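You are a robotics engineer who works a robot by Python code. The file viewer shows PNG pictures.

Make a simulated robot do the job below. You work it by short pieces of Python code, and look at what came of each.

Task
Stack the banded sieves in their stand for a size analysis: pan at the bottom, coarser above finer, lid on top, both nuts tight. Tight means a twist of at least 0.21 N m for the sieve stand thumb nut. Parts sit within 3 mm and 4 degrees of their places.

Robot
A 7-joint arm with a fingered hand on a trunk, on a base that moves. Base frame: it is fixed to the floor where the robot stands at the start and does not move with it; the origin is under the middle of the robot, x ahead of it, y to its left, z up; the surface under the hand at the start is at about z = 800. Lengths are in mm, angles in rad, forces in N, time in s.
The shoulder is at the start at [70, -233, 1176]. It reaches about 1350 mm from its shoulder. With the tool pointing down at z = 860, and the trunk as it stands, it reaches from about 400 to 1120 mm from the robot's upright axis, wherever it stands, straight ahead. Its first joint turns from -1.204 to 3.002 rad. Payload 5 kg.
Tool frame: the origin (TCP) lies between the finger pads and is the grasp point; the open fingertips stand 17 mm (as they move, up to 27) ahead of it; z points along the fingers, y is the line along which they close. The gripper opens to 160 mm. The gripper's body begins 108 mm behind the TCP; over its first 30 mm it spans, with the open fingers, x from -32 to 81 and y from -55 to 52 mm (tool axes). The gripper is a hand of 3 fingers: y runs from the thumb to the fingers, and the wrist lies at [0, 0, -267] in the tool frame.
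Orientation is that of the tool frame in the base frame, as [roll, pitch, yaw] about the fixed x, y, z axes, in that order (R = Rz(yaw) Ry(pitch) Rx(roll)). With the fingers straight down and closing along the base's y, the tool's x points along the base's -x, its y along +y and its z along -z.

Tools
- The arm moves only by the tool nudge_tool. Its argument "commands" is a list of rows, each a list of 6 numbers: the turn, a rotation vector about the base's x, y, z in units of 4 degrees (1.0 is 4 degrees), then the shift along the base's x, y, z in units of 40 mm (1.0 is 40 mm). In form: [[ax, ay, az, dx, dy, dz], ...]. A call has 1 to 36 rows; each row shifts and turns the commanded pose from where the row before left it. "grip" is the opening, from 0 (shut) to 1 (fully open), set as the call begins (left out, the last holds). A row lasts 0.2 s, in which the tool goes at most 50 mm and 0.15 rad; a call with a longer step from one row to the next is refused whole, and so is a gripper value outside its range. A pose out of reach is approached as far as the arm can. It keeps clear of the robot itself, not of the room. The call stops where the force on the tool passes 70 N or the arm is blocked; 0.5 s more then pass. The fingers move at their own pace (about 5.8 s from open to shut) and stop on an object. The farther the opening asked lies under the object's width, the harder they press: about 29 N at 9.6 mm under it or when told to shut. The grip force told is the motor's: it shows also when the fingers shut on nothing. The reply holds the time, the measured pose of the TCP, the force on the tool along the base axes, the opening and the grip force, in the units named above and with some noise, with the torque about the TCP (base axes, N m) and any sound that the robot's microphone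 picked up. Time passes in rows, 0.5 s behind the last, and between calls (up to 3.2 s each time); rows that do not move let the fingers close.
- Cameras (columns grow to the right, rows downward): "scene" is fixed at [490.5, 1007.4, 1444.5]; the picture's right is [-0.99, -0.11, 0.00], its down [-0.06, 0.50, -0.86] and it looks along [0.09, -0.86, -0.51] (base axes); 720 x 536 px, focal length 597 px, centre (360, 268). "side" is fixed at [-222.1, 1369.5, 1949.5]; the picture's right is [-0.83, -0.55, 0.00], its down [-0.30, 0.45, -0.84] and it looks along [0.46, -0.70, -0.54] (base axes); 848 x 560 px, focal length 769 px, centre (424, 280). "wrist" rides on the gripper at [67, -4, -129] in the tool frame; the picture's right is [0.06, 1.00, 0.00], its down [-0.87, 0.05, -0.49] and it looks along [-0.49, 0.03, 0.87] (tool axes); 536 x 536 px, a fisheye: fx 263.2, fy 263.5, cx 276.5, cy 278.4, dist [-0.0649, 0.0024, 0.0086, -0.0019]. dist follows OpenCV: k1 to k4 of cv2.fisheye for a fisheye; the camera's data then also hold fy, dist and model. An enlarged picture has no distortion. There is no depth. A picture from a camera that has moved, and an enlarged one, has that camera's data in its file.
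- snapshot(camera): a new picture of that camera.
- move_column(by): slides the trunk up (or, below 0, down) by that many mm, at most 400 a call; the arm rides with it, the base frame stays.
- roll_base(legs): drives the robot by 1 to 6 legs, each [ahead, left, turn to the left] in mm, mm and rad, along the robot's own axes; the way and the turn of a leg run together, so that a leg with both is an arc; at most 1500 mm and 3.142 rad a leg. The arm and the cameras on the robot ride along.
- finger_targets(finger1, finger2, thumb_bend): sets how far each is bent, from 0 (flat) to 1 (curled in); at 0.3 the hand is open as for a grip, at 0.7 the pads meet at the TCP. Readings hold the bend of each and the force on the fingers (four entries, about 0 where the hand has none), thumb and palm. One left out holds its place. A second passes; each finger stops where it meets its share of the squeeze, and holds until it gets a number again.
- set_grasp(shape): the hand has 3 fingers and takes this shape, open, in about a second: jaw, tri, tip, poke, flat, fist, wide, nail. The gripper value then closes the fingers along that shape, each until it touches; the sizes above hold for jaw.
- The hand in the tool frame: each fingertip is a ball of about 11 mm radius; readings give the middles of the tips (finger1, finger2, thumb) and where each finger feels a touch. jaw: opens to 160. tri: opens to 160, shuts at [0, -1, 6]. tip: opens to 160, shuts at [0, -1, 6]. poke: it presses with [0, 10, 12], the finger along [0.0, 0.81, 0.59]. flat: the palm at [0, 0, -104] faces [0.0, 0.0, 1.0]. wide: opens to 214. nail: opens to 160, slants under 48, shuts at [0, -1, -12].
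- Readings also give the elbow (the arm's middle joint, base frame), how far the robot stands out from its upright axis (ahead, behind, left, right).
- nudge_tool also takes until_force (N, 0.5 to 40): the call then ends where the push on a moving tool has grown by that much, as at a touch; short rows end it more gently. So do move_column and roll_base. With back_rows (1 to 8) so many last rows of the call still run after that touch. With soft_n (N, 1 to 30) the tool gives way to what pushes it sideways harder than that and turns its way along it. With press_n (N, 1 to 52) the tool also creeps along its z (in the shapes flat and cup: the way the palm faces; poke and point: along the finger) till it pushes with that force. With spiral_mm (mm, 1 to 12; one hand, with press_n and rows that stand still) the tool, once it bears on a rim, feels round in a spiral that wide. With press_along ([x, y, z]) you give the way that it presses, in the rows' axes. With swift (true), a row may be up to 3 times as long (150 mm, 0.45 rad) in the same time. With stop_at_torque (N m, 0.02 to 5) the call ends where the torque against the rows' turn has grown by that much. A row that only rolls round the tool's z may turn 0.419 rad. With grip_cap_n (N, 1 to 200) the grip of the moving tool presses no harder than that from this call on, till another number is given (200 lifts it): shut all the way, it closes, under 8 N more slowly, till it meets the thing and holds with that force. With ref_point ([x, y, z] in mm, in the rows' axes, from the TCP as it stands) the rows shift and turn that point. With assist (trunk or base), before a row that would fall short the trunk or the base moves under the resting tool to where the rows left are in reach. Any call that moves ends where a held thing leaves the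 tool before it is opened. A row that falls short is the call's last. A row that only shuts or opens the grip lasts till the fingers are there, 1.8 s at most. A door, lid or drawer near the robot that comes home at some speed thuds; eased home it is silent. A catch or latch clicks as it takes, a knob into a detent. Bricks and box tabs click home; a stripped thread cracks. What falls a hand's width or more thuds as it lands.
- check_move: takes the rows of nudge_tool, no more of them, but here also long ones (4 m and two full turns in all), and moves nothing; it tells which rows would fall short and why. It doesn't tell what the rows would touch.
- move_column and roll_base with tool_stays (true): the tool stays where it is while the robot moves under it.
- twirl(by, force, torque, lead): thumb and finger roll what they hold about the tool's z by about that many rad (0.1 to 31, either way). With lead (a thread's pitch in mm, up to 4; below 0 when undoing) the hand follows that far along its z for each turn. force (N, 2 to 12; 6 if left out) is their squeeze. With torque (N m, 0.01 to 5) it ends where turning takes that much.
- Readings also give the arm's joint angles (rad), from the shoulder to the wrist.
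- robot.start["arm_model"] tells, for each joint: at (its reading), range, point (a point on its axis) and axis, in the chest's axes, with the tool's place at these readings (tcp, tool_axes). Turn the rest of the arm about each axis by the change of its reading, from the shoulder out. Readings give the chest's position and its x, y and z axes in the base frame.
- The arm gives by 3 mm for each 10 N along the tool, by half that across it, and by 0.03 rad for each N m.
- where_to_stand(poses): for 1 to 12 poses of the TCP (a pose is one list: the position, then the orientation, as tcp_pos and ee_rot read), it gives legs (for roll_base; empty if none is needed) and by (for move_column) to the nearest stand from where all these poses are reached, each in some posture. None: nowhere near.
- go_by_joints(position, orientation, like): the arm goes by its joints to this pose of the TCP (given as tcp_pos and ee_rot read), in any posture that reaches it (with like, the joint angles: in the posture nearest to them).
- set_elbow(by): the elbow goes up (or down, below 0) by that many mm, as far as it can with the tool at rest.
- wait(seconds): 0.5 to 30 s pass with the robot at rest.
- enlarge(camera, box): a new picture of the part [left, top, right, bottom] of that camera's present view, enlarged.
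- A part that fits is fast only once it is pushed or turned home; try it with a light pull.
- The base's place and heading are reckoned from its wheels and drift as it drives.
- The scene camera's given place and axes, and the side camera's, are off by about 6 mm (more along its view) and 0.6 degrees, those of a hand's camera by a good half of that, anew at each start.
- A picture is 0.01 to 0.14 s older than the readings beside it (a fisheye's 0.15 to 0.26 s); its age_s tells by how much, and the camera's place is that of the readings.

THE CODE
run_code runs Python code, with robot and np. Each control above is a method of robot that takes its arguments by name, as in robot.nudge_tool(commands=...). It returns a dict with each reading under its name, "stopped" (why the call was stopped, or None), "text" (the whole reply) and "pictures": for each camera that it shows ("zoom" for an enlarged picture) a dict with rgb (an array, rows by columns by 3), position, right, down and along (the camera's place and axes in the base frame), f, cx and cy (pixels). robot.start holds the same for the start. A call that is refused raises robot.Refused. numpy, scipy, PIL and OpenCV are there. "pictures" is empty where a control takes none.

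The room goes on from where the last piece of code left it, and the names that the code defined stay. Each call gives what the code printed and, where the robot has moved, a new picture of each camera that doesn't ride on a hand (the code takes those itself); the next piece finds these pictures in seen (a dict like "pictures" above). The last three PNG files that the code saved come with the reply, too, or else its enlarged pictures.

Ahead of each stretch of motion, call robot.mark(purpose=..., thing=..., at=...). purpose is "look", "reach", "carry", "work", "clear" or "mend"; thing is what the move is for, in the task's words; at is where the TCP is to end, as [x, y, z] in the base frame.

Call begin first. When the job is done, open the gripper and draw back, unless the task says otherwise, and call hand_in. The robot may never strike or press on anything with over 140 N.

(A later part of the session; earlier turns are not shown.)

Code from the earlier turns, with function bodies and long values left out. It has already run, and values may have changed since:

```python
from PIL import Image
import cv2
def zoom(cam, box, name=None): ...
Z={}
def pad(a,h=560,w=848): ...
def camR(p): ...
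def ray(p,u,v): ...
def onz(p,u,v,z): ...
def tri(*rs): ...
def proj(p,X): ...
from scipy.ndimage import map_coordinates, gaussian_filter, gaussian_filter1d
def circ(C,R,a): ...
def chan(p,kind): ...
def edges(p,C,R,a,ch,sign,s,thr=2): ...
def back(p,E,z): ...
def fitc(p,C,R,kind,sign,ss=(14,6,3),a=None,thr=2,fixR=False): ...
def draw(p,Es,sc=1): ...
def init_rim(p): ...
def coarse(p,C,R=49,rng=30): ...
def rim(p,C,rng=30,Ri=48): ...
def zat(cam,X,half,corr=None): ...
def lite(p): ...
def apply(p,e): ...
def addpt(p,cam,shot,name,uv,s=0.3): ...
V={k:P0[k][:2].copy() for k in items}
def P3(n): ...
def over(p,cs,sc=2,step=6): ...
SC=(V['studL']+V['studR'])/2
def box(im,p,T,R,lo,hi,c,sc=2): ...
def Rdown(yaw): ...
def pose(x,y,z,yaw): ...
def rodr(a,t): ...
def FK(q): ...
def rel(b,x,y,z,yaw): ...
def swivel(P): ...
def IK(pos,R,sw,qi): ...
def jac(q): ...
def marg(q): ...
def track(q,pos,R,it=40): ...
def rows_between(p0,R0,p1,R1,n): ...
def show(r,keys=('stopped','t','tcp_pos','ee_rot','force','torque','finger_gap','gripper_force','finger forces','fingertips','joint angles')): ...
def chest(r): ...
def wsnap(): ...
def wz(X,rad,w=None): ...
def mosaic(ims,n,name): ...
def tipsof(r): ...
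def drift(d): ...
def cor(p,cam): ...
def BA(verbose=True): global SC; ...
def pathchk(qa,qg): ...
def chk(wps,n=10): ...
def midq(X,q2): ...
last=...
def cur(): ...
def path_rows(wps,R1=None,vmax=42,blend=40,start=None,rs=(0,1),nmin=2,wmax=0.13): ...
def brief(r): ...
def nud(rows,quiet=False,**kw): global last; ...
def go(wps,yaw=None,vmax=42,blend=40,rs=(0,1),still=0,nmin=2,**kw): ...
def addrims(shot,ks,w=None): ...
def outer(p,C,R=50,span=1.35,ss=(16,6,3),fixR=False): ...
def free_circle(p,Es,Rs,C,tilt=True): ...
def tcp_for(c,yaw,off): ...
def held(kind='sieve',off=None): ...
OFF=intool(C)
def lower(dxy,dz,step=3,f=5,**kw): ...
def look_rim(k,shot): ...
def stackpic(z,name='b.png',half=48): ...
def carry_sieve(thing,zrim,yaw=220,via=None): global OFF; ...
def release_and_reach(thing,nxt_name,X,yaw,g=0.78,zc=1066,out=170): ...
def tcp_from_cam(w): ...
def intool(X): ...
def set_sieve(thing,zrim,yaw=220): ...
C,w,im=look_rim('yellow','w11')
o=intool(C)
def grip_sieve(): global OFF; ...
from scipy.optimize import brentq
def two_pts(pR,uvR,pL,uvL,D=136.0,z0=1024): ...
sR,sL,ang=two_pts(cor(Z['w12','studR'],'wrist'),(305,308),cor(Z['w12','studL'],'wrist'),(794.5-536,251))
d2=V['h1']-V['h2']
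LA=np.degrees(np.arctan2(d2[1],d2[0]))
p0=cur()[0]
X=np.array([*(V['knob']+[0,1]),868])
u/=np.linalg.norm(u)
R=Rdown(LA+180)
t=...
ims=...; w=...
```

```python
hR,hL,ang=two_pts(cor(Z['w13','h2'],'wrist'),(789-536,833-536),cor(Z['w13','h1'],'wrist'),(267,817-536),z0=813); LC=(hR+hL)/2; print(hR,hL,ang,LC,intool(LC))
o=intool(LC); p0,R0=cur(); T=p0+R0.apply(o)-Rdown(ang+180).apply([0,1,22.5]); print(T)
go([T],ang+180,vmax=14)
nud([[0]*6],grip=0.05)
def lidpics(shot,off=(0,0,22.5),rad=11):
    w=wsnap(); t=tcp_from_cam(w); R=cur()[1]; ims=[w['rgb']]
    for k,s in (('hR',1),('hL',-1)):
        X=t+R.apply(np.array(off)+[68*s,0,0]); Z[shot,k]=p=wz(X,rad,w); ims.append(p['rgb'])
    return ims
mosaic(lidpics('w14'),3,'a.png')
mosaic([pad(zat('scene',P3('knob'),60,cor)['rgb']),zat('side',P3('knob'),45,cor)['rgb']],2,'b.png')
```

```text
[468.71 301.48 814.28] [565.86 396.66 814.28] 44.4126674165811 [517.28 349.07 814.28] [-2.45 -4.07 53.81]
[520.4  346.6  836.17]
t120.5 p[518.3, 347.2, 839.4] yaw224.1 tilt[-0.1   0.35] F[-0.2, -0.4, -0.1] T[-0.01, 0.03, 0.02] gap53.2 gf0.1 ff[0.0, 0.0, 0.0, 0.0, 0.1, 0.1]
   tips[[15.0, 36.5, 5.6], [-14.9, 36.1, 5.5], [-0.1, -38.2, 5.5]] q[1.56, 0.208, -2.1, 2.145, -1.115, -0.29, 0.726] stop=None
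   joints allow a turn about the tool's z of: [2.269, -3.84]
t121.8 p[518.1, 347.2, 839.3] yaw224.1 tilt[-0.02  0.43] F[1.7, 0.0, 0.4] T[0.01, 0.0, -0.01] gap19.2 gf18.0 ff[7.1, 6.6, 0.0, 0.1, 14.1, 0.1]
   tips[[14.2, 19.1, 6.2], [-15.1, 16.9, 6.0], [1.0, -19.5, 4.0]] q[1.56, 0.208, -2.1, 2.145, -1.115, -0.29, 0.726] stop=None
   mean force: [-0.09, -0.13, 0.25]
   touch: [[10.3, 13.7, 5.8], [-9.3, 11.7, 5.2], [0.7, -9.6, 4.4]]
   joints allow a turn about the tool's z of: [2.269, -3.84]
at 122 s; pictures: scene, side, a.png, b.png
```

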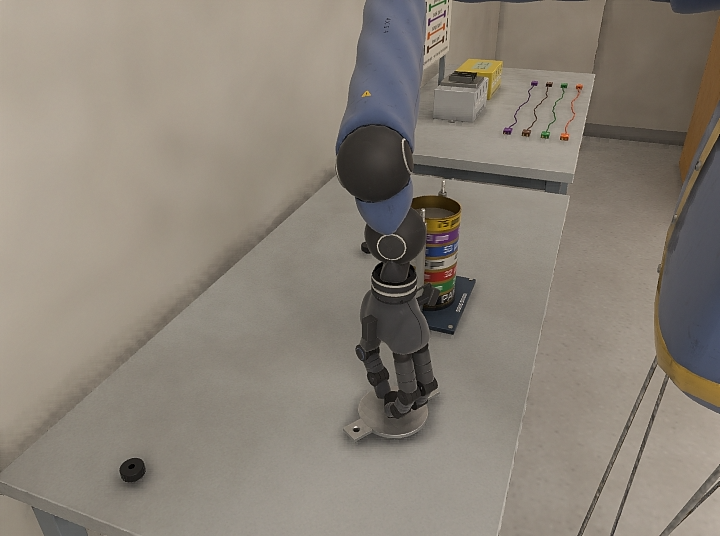

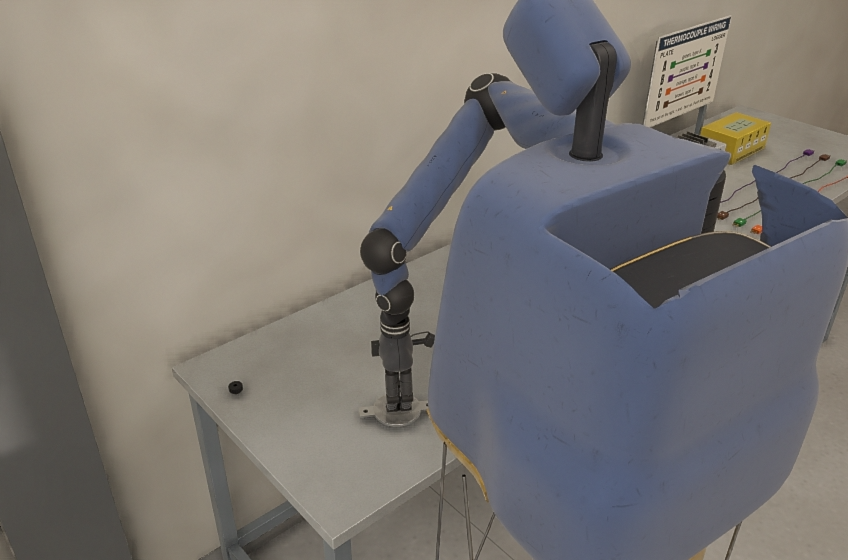

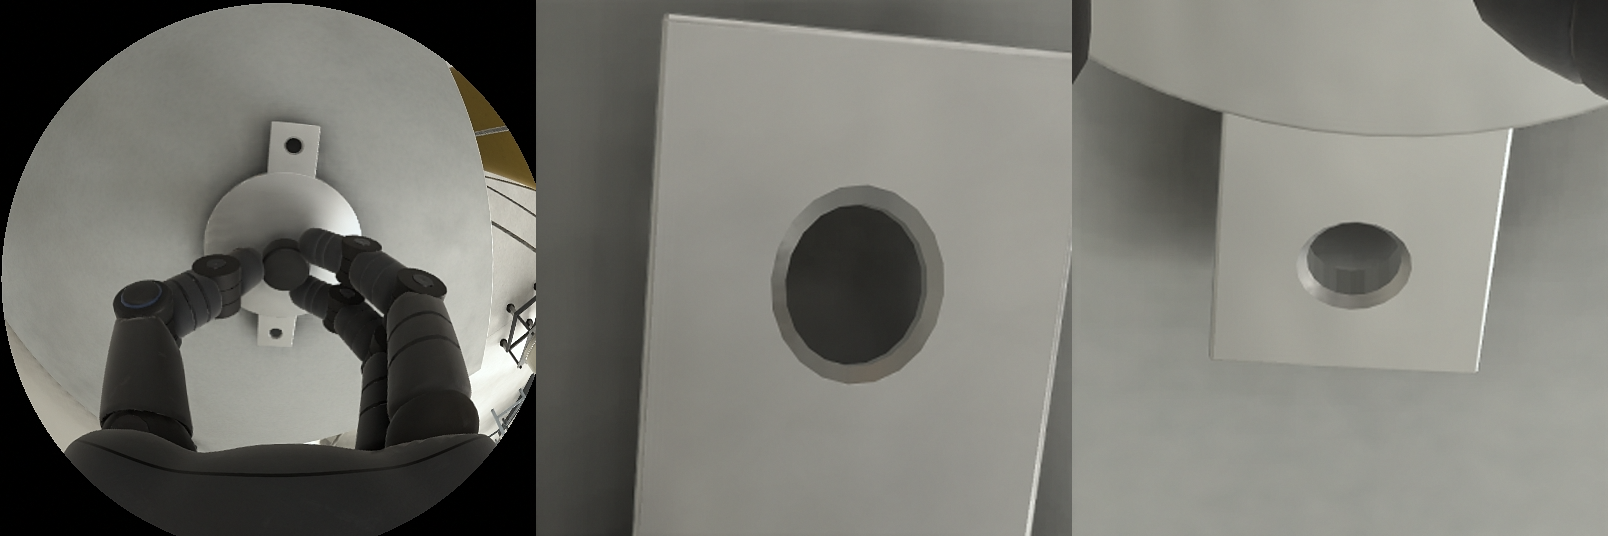

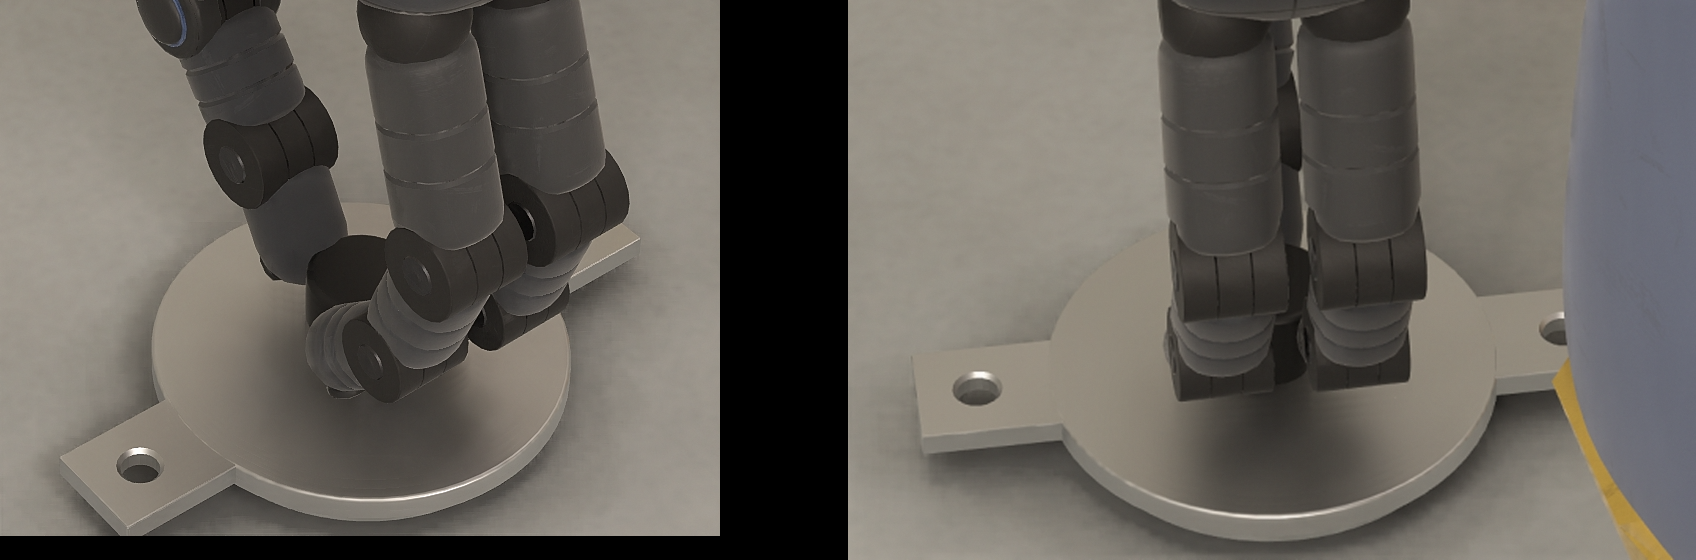

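```python
hR,hL,ang=two_pts(cor(Z['w14','hR'],'wrist'),(857.5-536,284),cor(Z['w14','hL'],'wrist'),(1354-1072,266),z0=813); LC=(hR+hL)/2; OFFL=intool(LC); DA=ang+180-np.degrees(last['ee_rot'][2])%360; print(hR,hL,ang,OFFL,DA)
```

```text
[466.84 303.7  816.46] [566.09 396.68 816.46] 43.12872020157662 [-0.2   2.68 22.62] -0.9656907933921275
at 122 s; pictures: none, as the robot has not moved
```

```python
yawL=255.05-DA; T=tcp_for([467.6,29.1,1035],yawL,OFFL); p0=cur()[0]; u=(p0-T)[:2];u/=np.linalg.norm(u)
robot.mark(purpose='carry',thing='lid',at=[*T[:2].tolist(),1029])
go([p0+[0,0,60],[*(T[:2]+u*190),1082],[*T[:2],1082],T],yawL,blend=[35,50,12],vmax=34,rs=(0.08,.7))
mosaic(lidpics('w15',OFFL),3,'a.png')
ps=cor(zat('scene',[*SC,1025],48,cor),'scene'); Image.fromarray(ps['rgb']).resize((1440,1072)).save('b.png')
```

```text
t125.7 p[470.3, 28.0, 1055.6] yaw256.4 tilt[ 0.45 -0.23] F[-0.6, -0.3, -1.9] T[0.01, -0.03, -0.03] gap18.8 gf18.3 ff[7.0, 6.8, 0.0, 0.0, 13.7, 0.0]
   tips[[14.2, 19.1, 6.2], [-15.1, 16.9, 6.0], [1.0, -19.5, 4.0]] q[2.011, 0.918, -2.107, 2.351, -1.265, 0.052, -0.337] stop=None
   touch: [[9.8, 13.8, 5.1], [-9.4, 12.4, 5.9], [0.8, -9.8, 4.5]]
   joints allow a turn about the tool's z of: [3.316, -2.618]
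at 126 s; pictures: scene, side, a.png, b.png
```

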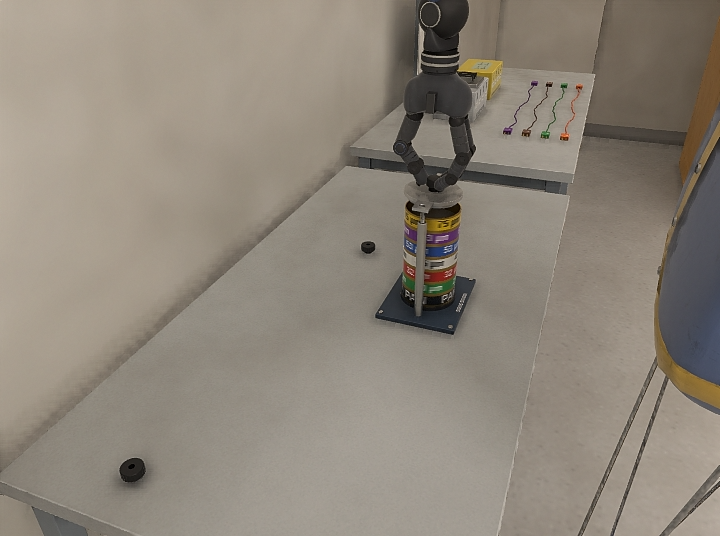

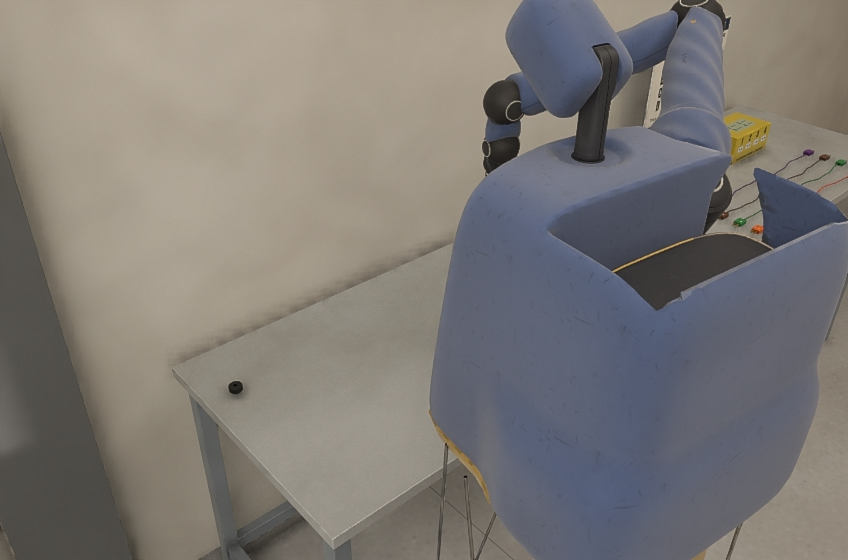

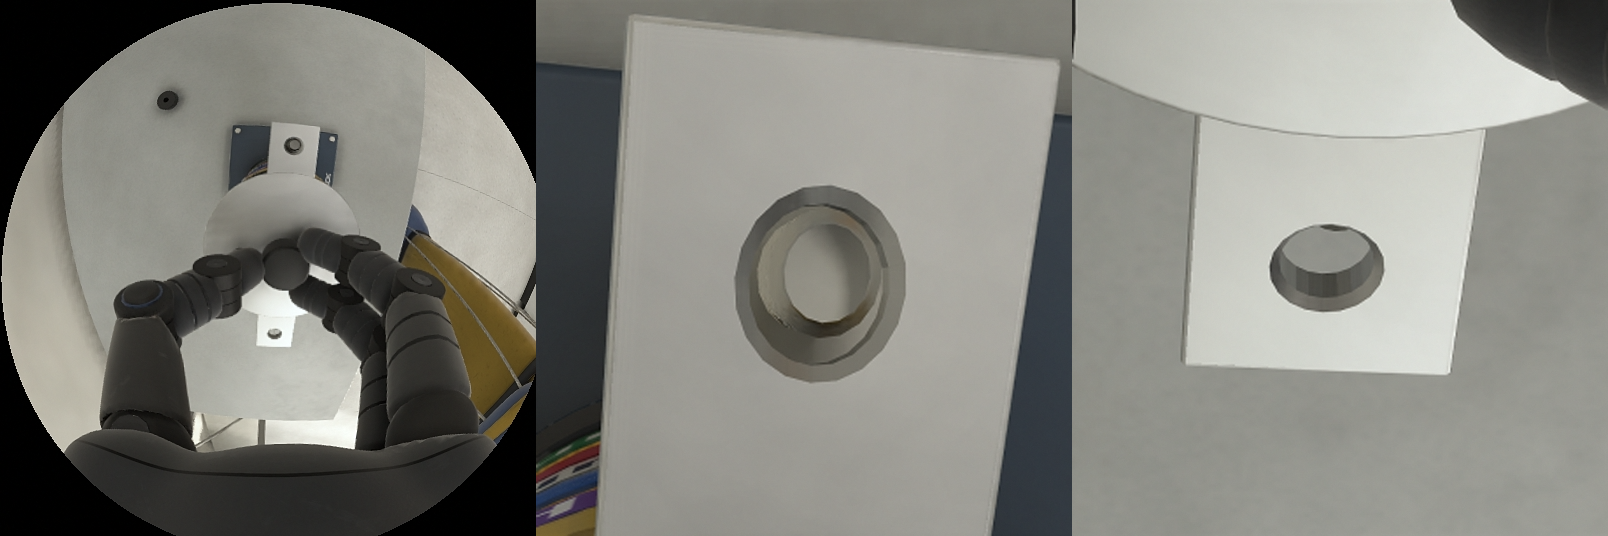

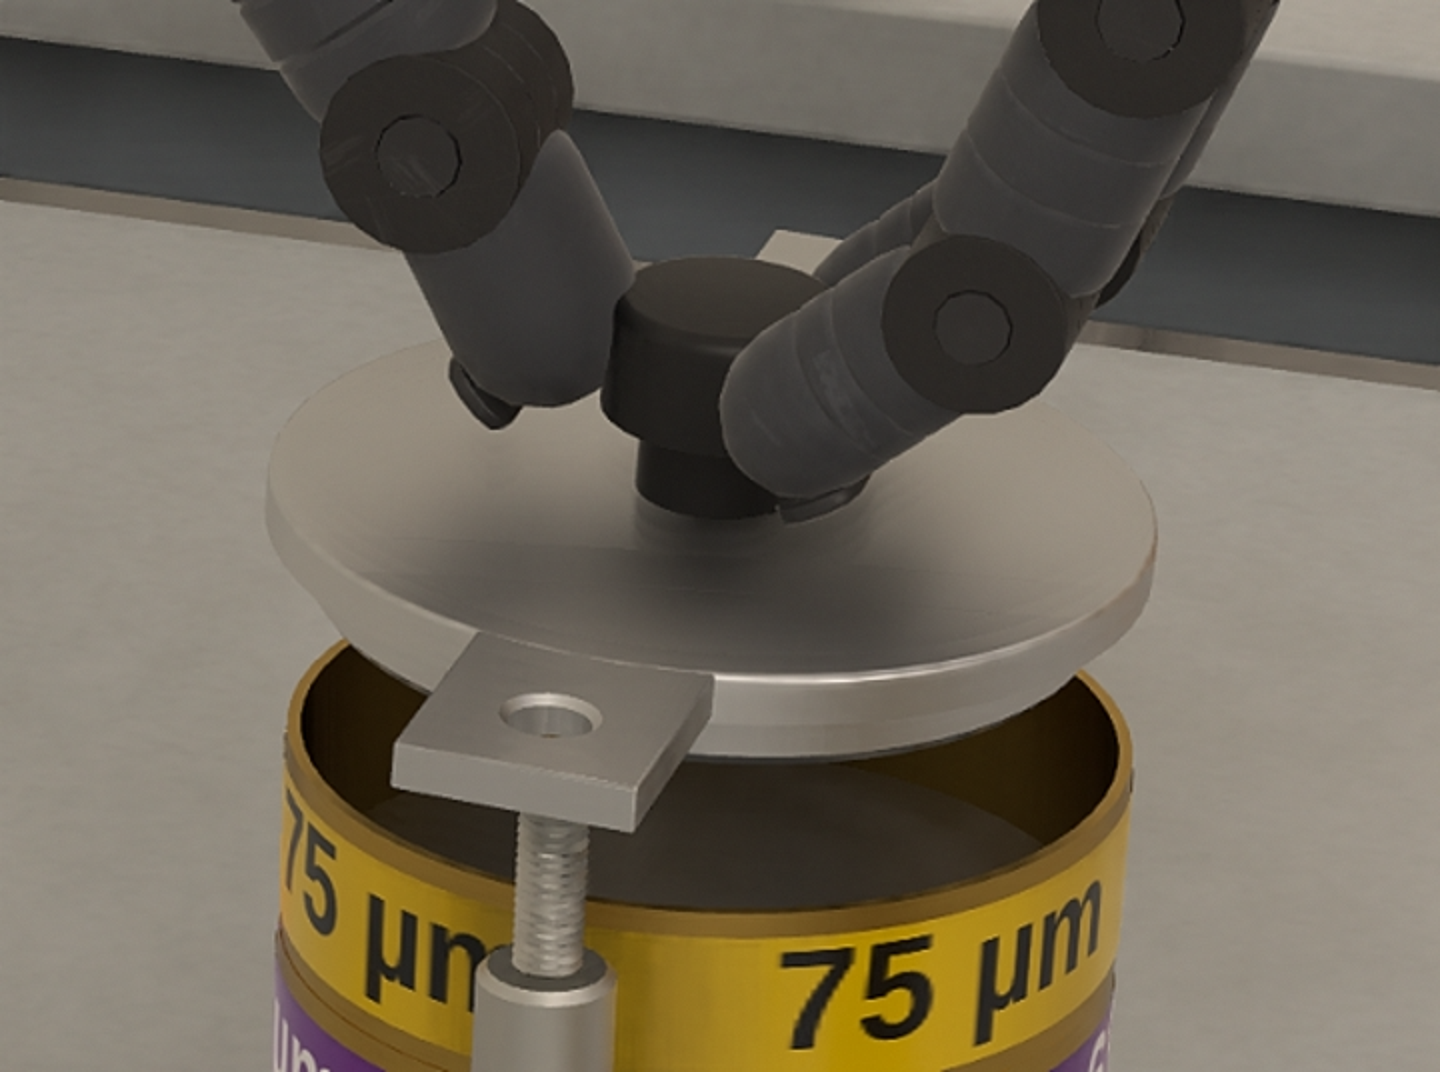

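```python
pR=cor(Z['w15','hR'],'wrist'); hR,hL,ang=two_pts(pR,(820.5-536,283.5),cor(Z['w15','hL'],'wrist'),(1327-1072,267.5),z0=1033)
s=onz(pR,827-536,273,1024.3); eR=(s-hR)[:2]; print(hR,hL,ang,'eR',eR)
o_,d_=ray(ps,551/2,714/2); tt=((V['studL']-o_[:2])@d_[:2])/(d_[:2]@d_[:2]); Xh=o_+tt*d_; eL=V['studL']-Xh[:2]; print(Xh,'eL',eL)
e=np.array([(eR[0]+eL[0])/2,eR[1]]); print(e)
assert np.linalg.norm(e)<2
lower(e,31,step=3,f=6)
ps=cor(zat('scene',[*SC,1010],48,cor),'scene'); Image.fromarray(ps['rgb']).resize((1440,1072)).save('b.png')
mosaic(lidpics('w16',OFFL),3,'a.png')
```

```text
[ 450.71  -35.24 1031.  ] [ 485.56   96.21 1031.  ] 75.15245845048217 eR [-0.92 -0.5 ]
[ 485.5    93.33 1031.06] eL [-0.93  0.  ]
[-0.92 -0.5 ]
t128.4 p[469.9, 26.9, 1029.6] yaw256.4 tilt[ 0.45 -0.23] F[0.2, 0.4, -1.1] T[0.01, 0.02, -0.01] gap17.8 gf17.7 ff[8.2, 7.1, 0.0, 0.1, 14.8, 0.1]
   tips[[14.8, 19.5, 4.9], [-15.1, 16.9, 6.0], [1.0, -19.5, 4.0]] q[1.963, 0.916, -2.115, 2.34, -1.25, 0.002, -0.347] stop=stopped in row 11: the force on the tool changed by as much as was asked; the commanded pose now lies on the row's line, as far along as the tool got
   touch: [[10.1, 12.3, 6.5], [-8.0, 11.0, 6.1], [1.5, -10.2, 4.9]]
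   joints allow a turn about the tool's z of: [3.316, -2.618]
   stopped in row 11: the force on the tool changed by as much as was asked; the commanded pose now lies on the row's line, as far along as the tool got
at 128 s; pictures: scene, side, b.png, a.png
```

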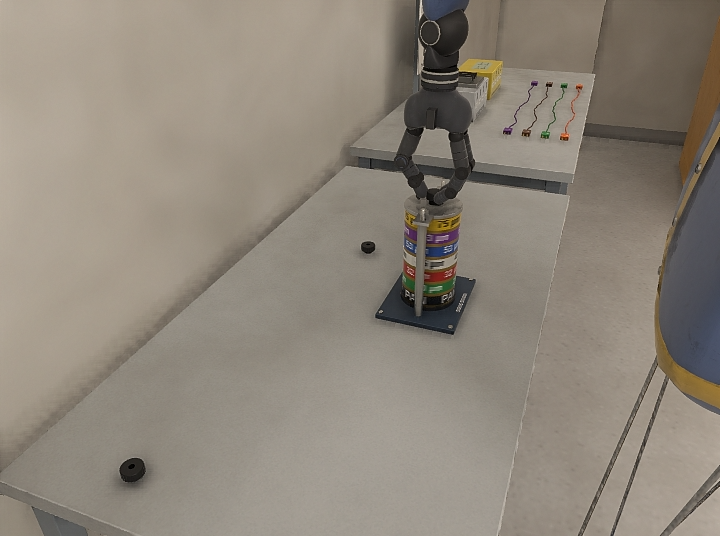

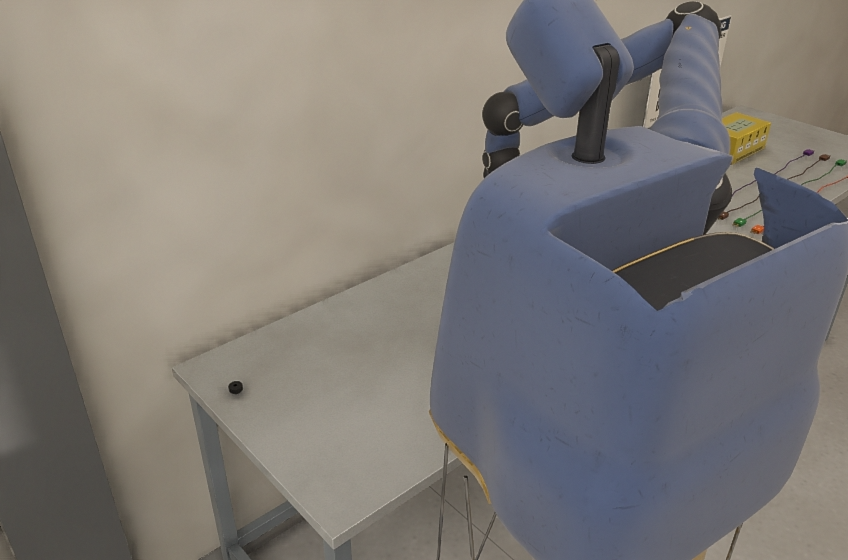

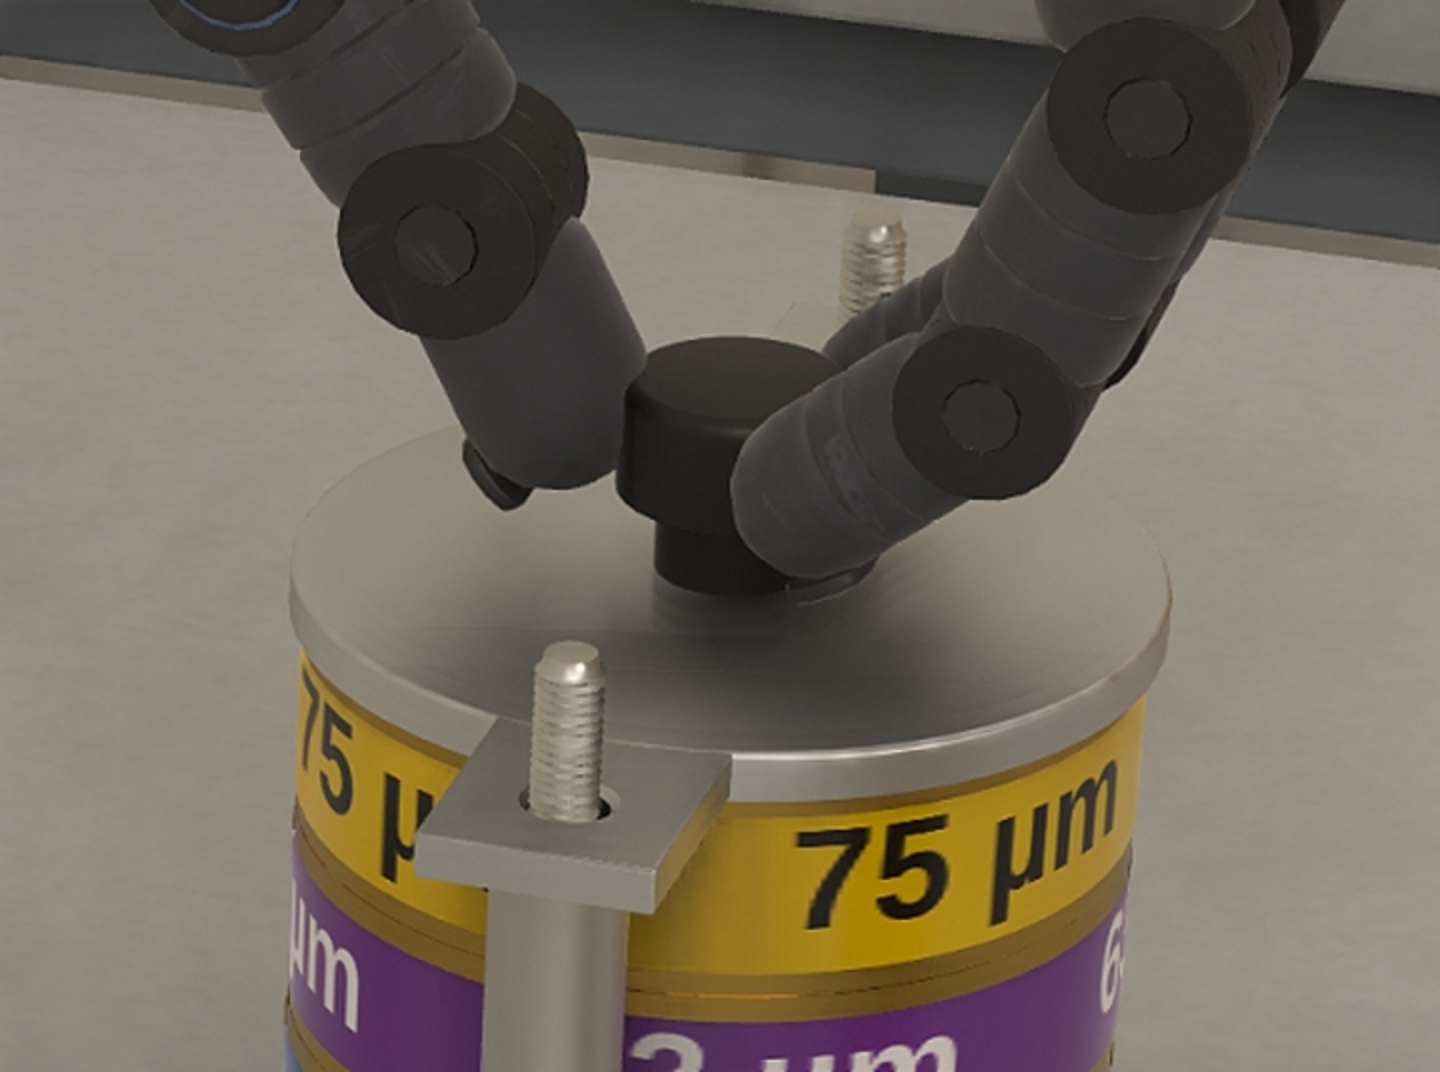

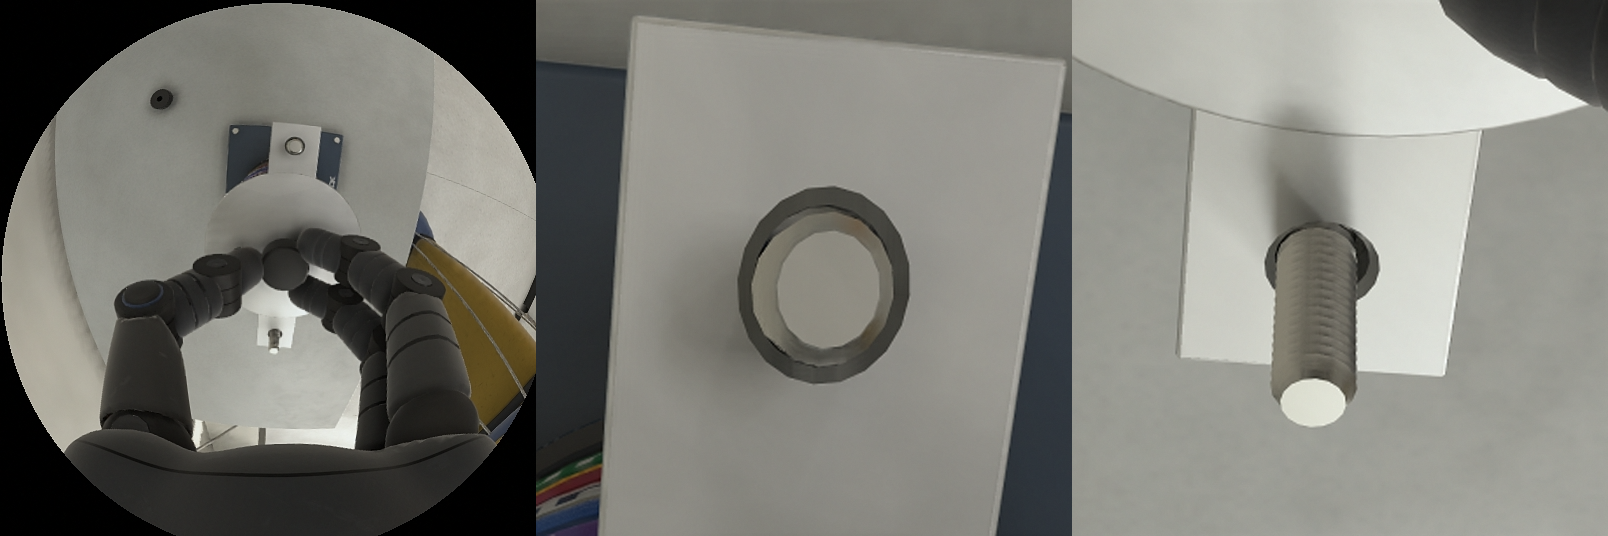

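```python
pR=cor(Z['w16','hR'],'wrist');pL=cor(Z['w16','hL'],'wrist')
sR,sL,ang=two_pts(pR,(828.5-536,289.5),pL,(1313-1072,403)); print(sR,sL,ang)
hR,hL,ang=two_pts(pR,(823.5-536,285),pL,(1322-1072,265.5)); print(hR,hL,ang)
EAR={'R1':onz(pR,633-536,16,hR[2]),'R2':onz(pR,1066-536,60,hR[2]),'L1':onz(pL,1177-1072,358,hR[2]),'L2':onz(pL,1445-1072,376,hR[2])}; print(EAR)
FEAT=dict(EAR,sR=sR,sL=sL)
p0=cur()[0]; X=np.array([*(V['nutB']+[0.3,1]),850]); u=(X-p0)[:2];u/=np.linalg.norm(u)
t=chk([([*p0[:2],1062],Rdown(256)),([*(p0[:2]+u*170),1055],Rdown(280)),(X,Rdown(310)),(X-[0,0,34],Rdown(310)),([*X[:2],1060],Rdown(350)),([*sR[:2],1060],Rdown(380)),([*sR[:2],1025],Rdown(380))],5); print(t)
robot.mark(purpose='clear',thing='lid',at=[*p0[:2].tolist(),1062])
nud([[0]*6],grip=0.33,quiet=True)
robot.mark(purpose='reach',thing='thumb nut',at=[*X[:2].tolist(),820])
go([[*p0[:2],1068],[*(p0[:2]+u*195),1055],[*X[:2],X[2]+50],X],310,blend=[15,60,30],vmax=36,rs=(0.08,.95))
w=wsnap(); Z['w17','nut']=p=wz(P3('nutB'),22,w)
mosaic([w['rgb'],over(cor(p,'wrist'),[(P3('nutB'),4.2),(P3('nutB'),15)],1,15)],2,'a.png')
ps=cor(zat('scene',[*SC,1010],48,cor),'scene'); Z['scene','lidon']=ps; Image.fromarray(ps['rgb']).resize((1080,804)).save('b.png')
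```

```text
[ 450.65  -36.19 1025.78] [ 485.73   95.21 1025.78] 75.05069179797432
[ 449.83  -36.33 1007.43] [ 485.11   95.02 1007.43] 74.96378644107239
{'R1': array([ 459.6 ,  -53.13, 1007.43]), 'R2': array([ 432.92,  -45.96, 1007.43]), 'L1': array([ 502.06,  104.71, 1007.43]), 'L2': array([ 475.25,  111.81, 1007.43])}
every row is in reach
t133.1 p[601.5, -155.1, 851.4] yaw310.1 tilt[-0.   -0.23] F[0.3, 1.2, 0.1] T[-0.04, 0.0, -0.02] gap52.5 gf0.1 ff[0.0, 0.0, 0.0, 0.1, 0.0, 0.0]
   tips[[14.8, 36.9, 5.9], [-15.5, 37.8, 5.7], [-0.1, -38.0, 5.2]] q[1.695, 0.86, -2.197, 1.719, -1.037, -0.005, -1.813] stop=None
   joints allow a turn about the tool's z of: [4.887, -1.222]
at 133 s; pictures: scene, side, a.png, b.png
```

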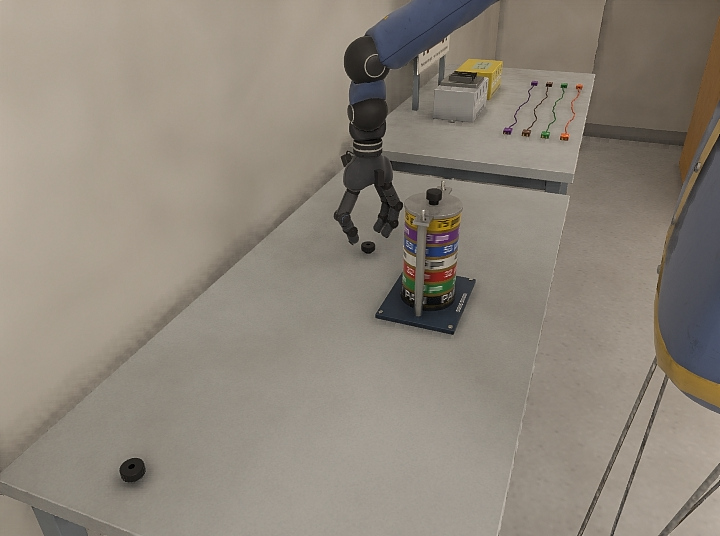

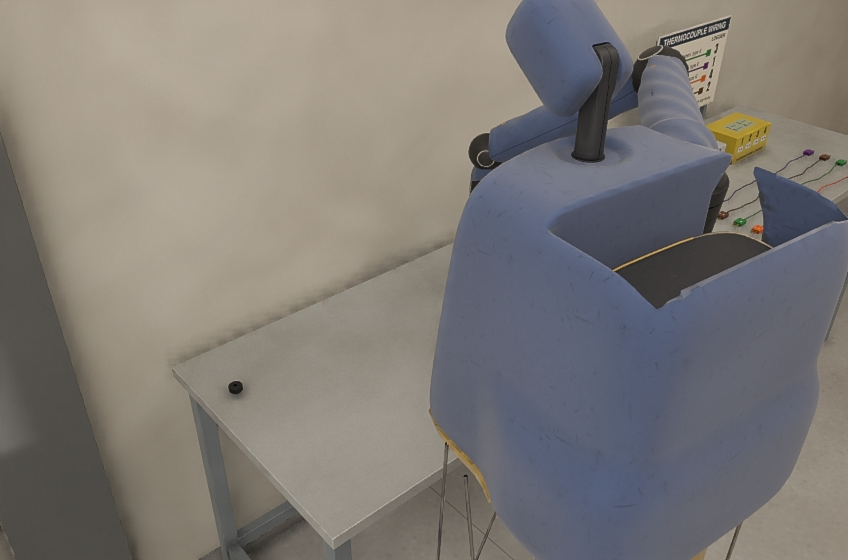

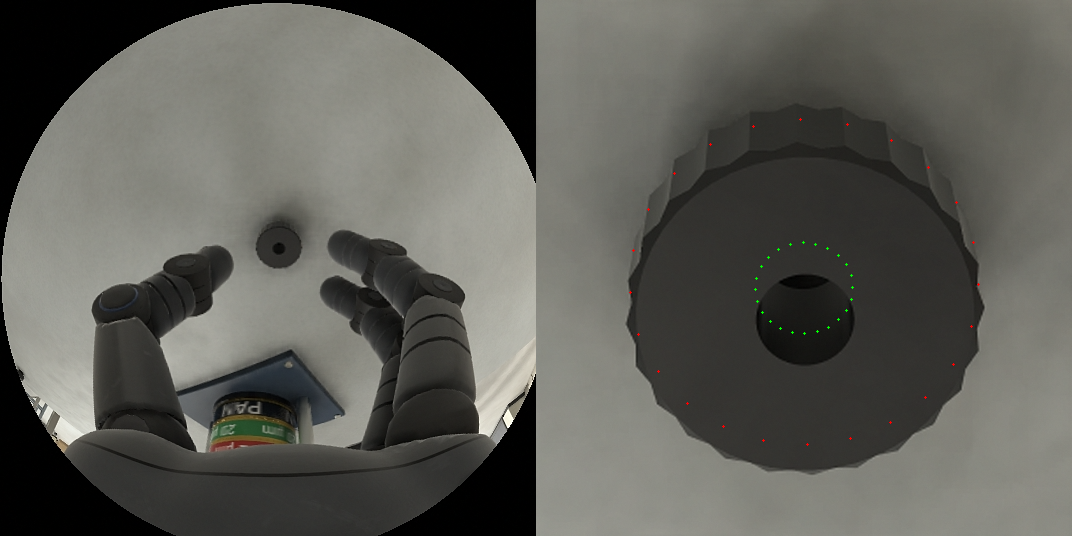

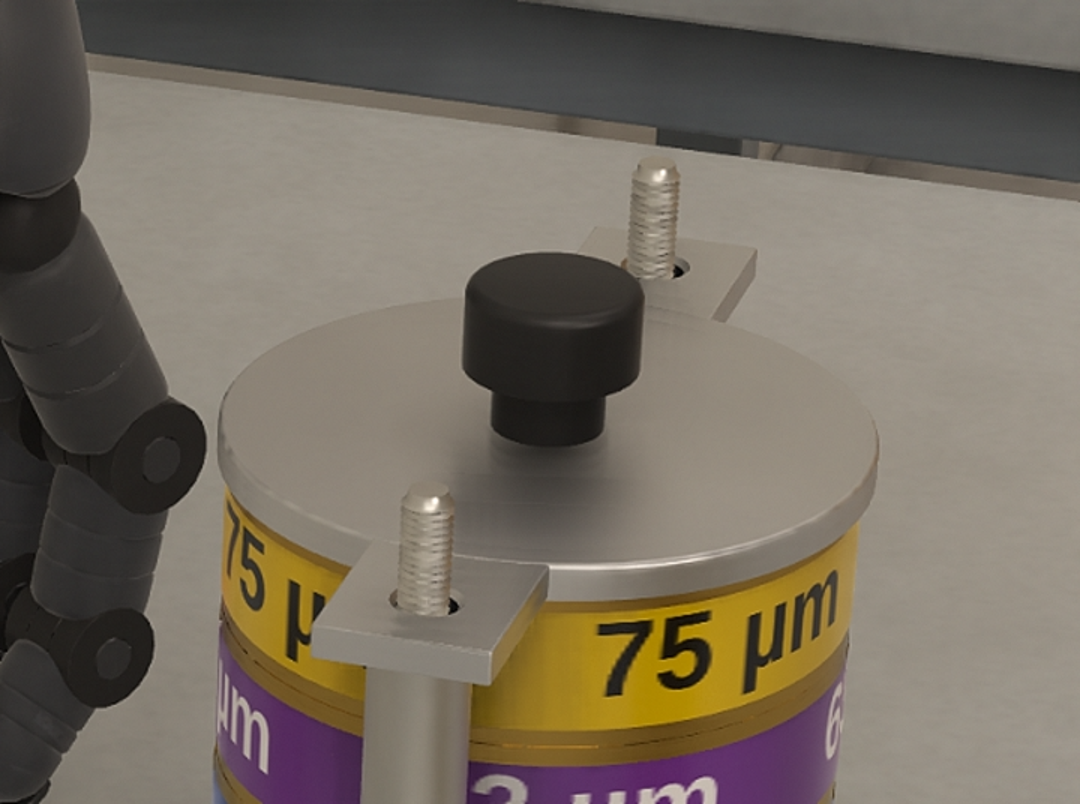

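```python
for cam in ('scene','side'):
  for k in ('nutA','nutB'):
    pc=cor(Z[cam,k],cam); C,R,E,sd=fitc(pc,P3(k),4.25,'g',1,ss=(8,4),thr=1); az=np.arctan2(*(C-pc['position'])[1::-1])
    C2,R2,E2,sd2=fitc(pc,C,14.8,'g',1,ss=(8,4),a=az+np.linspace(-.6,.6,40),fixR=True); X=back(pc,E2,C[2]); print(cam,k,C-P3(k),round(R,3),np.hypot(*(X-C)[:,:2].T).mean().round(2))
pc=cor(Z['w17','nut'],'wrist'); C=onz(pc,805.3-536,320,V['zn'][0]); C,R,E,sd=fitc(pc,C,4.25,'g',1,ss=(8,4),thr=.7); print(C,R,len(E),intool(C))
for uv in [(637-536,315),(973-536,312),(803-536,157)]: print(np.linalg.norm(onz(pc,*uv,C[2])-C))
tp=tcp_from_cam(w)+cur()[1].apply([[15,37,6],[-15,37,6],[0,-38,5]])
ps=cor(zat('scene',[601,-155,835],32,cor),'scene'); im=ps['rgb'].copy()
for X,rr in zip(tp,(10.5,10.5,12)):
    q=proj(ps,X)[0]; cv2.circle(im,(int(q[0]),int(q[1])),int(rr*ps['f']/((X-ps['position'])@ps['along'])),(0,255,0),1)
Image.fromarray(im).save('a.png')
```

```text
scene nutA [-0.03  0.08  0.  ] 4.36 15.04
scene nutB [-0.03  0.1   0.  ] 4.335 15.0
side nutA [-0.16 -0.01  0.  ] 4.335 15.01
side nutB [-0.06  0.05  0.  ] 4.334 15.03
[ 599.93 -153.93  818.38] 4.27092167210392 120 [-1.11  0.04 31.23]
14.620720523569636
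14.58069666005314
14.704061212677177
at 133 s; pictures: a.png
```

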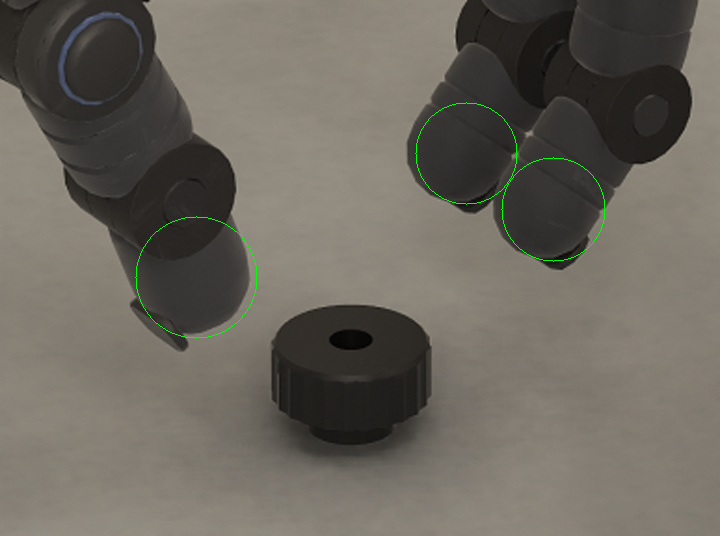

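```python
def rel_rows(d,n,rv=(0,0,0)):
    i=np.arange(n)+.5; v=np.minimum(1,np.minimum(i+1,n-i)/2.5); v/=v.sum()
    return [list(map(float,np.r_[np.array(rv)/4*s,np.array(d)/40*s])) for s in v]
def nut_in_hand(off=(0,2.5,1.5),ss=(20,8,4)):
    w=wsnap(); X=tcp_from_cam(w)+cur()[1].apply(off); p=wz(X,22,w); pc=cor(p,'wrist')
    g=chan(p,'g'); a=np.linspace(0,2*np.pi,40,endpoint=False); best=(-1e9,X)
    for dx in np.arange(-5,5.1,.4):
        for dy in np.arange(-5,5.1,.4):
            v=[map_coordinates(g,(proj(pc,circ(X+[dx,dy,0],r,a))-.5).T[::-1],order=1) for r in (4.9,3.7)]
            s=np.clip(v[0]-v[1],-12,12).mean()
            if s>best[0]: best=(s,X+[dx,dy,0])
    C,R,E,sd=fitc(pc,best[1],4.3,'g',1,ss=(8,4),thr=.7); C2=pc['position']+(C-pc['position'])*4.32/R
    print('nut at given z',intool(C),'R',round(R,3),len(E),'by size',intool(C2)); return intool(C),intool(C2),[w['rgb'],draw(p,[E])]
nud(rel_rows(cur()[1].apply([-2.0,-2.4,31.9]),8),until_force=3)
nud([[0]*6],grip=0.07)
a,b,ims=nut_in_hand(); mosaic(ims,2,'a.png')
Image.fromarray(zat('scene',[601,-155,825],32,cor)['rgb']).save('b.png')
```

```text
t135.0 p[602.2, -150.4, 817.7] yaw310.0 tilt[-0.08 -0.14] F[-0.5, 0.1, 1.2] T[-0.01, 0.03, 0.0] gap52.6 gf0.0 ff[1.2, 0.0, 0.0, 0.0, 1.0, 0.1]
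   tips[[14.8, 36.9, 5.9], [-15.5, 37.8, 5.7], [-0.1, -38.0, 5.2]] q[1.609, 0.857, -2.142, 1.686, -1.033, -0.042, -1.836] stop=None
   touch: [[15.1, 35.6, 18.3], -, [-1.4, -42.9, 18.1]]
   joints allow a turn about the tool's z of: [4.887, -1.222]
t136.3 p[602.3, -150.8, 817.2] yaw310.0 tilt[-0.08 -0.14] F[0.5, -0.4, -0.3] T[0.02, -0.02, -0.03] gap25.1 gf18.0 ff[9.8, 5.8, 0.0, 0.0, 15.1, 0.0]
   tips[[15.5, 23.1, 5.8], [-14.8, 20.1, 4.3], [0.3, -21.4, 3.9]] q[1.609, 0.857, -2.142, 1.684, -1.033, -0.042, -1.836] stop=None
   mean force: [0.21, 0.24, 2.2]
   touch: [[12.2, 15.7, 6.2], [-10.3, 14.7, 5.0], [-0.2, -12.5, 4.3]]
   joints allow a turn about the tool's z of: [4.887, -1.222]
nut at given z [-1.27  3.33  1.5 ] R 4.522 120 by size [ 1.79  2.91 -4.36]
at 136 s; pictures: scene, side, a.png, b.png
```

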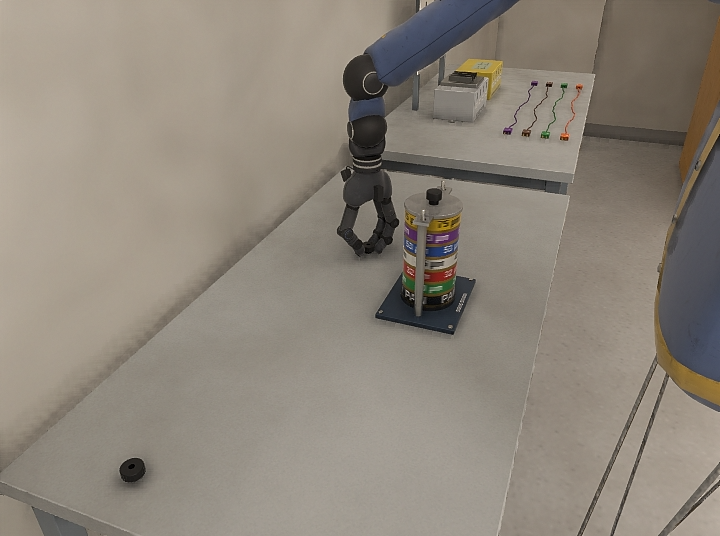

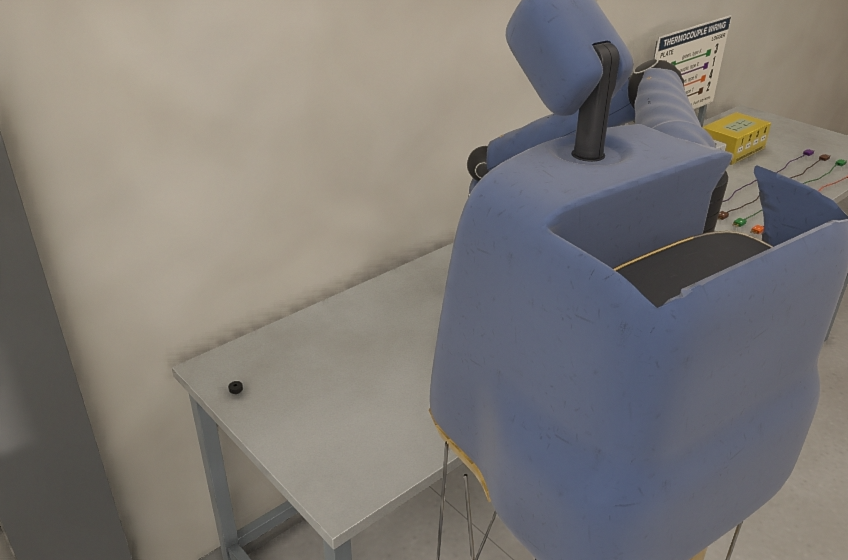

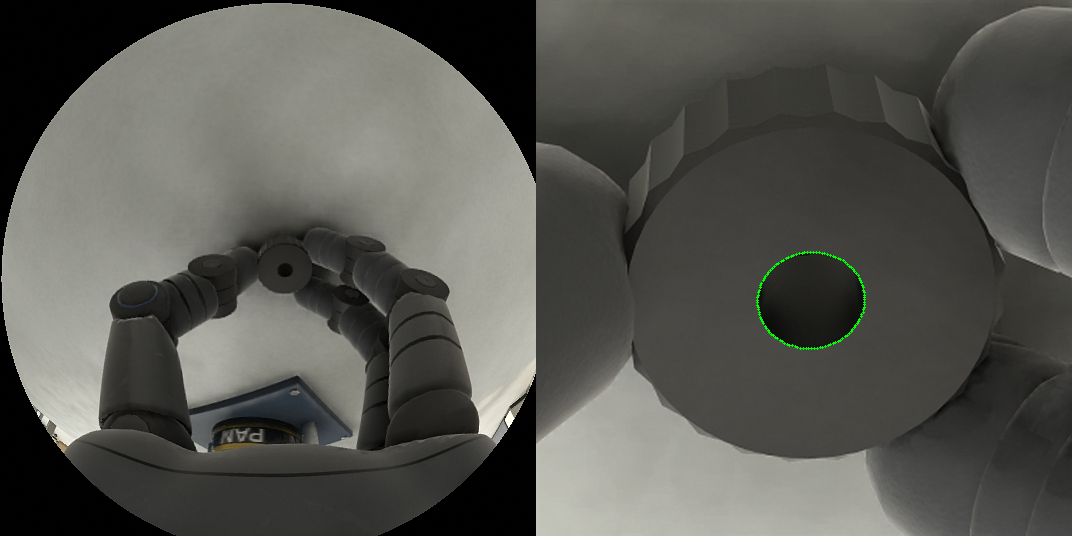

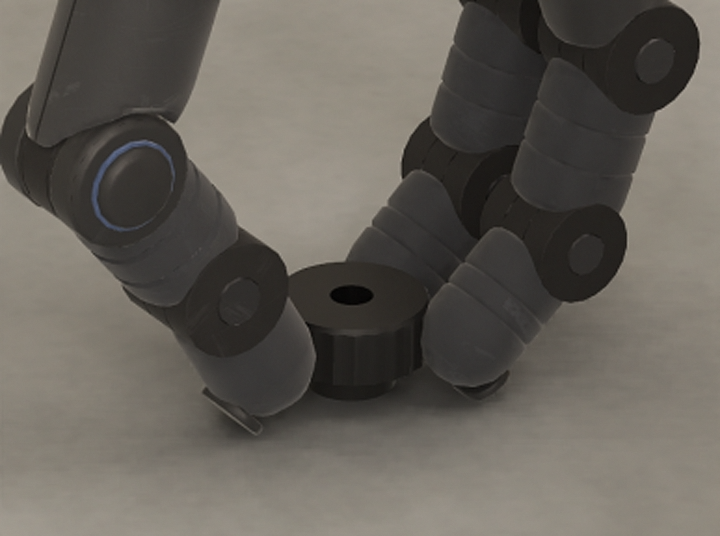

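```python
OFFN=np.array([1.3,3.2,-2.5]); SR=np.array([450.3,-36.4]); SL=np.array([485.4,95.0])
T=tcp_for([*SR,1025+19+5],385,OFFN); p0=cur()[0]; u=(p0-T)[:2];u/=np.linalg.norm(u)
robot.mark(purpose='carry',thing='thumb nut',at=[*T[:2].tolist(),1038])
go([p0+[0,0,50],[*(T[:2]+u*125),1062],[*T[:2],1064],T],385,blend=[30,55,9],vmax=34,rs=(0.08,.85))
a,b,ims=nut_in_hand(OFFN)
w=wsnap()
for k,X in list(FEAT.items())+[('b1',P3('b1')+[.5,1.5,1.5]),('b4',P3('b4')+[.5,1.5,1.5])]:
    if k in ('sR','R2'): continue
    Z['w18',k]=p=wz(X,10,w); ims.append(over(cor(p,'wrist'),[(X,3),(X,.1)],1,15))
mosaic(ims,3,'a.png')
ps=cor(zat('scene',[*V['studR'],1030],26,cor),'scene'); Image.fromarray(over(ps,[([*V['studR'],1047],4.3),([*V['studR'],1028],8.3)],2,15)).save('b.png')
```

```text
t140.0 p[448.5, -36.3, 1049.4] yaw25.0 tilt[0.14 0.1 ] F[0.8, -0.4, 0.1] T[-0.01, 0.01, 0.0] gap24.3 gf18.3 ff[9.6, 5.7, 0.0, 0.0, 14.9, 0.0]
   tips[[14.9, 21.7, 5.8], [-14.8, 20.1, 4.3], [0.1, -21.8, 3.7]] q[2.042, 1.047, -2.157, 2.311, -1.292, 0.049, -2.754] stop=None
   touch: [[12.3, 15.9, 5.3], [-10.2, 14.6, 4.7], [-0.3, -12.7, 3.8]]
   joints allow a turn about the tool's z of: [5.76, -0.175]
nut at given z [ 1.18  2.95 -2.5 ] R 4.358 120 by size [ 1.76  2.87 -3.61]
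at 140 s; pictures: scene, side, a.png, b.png
```

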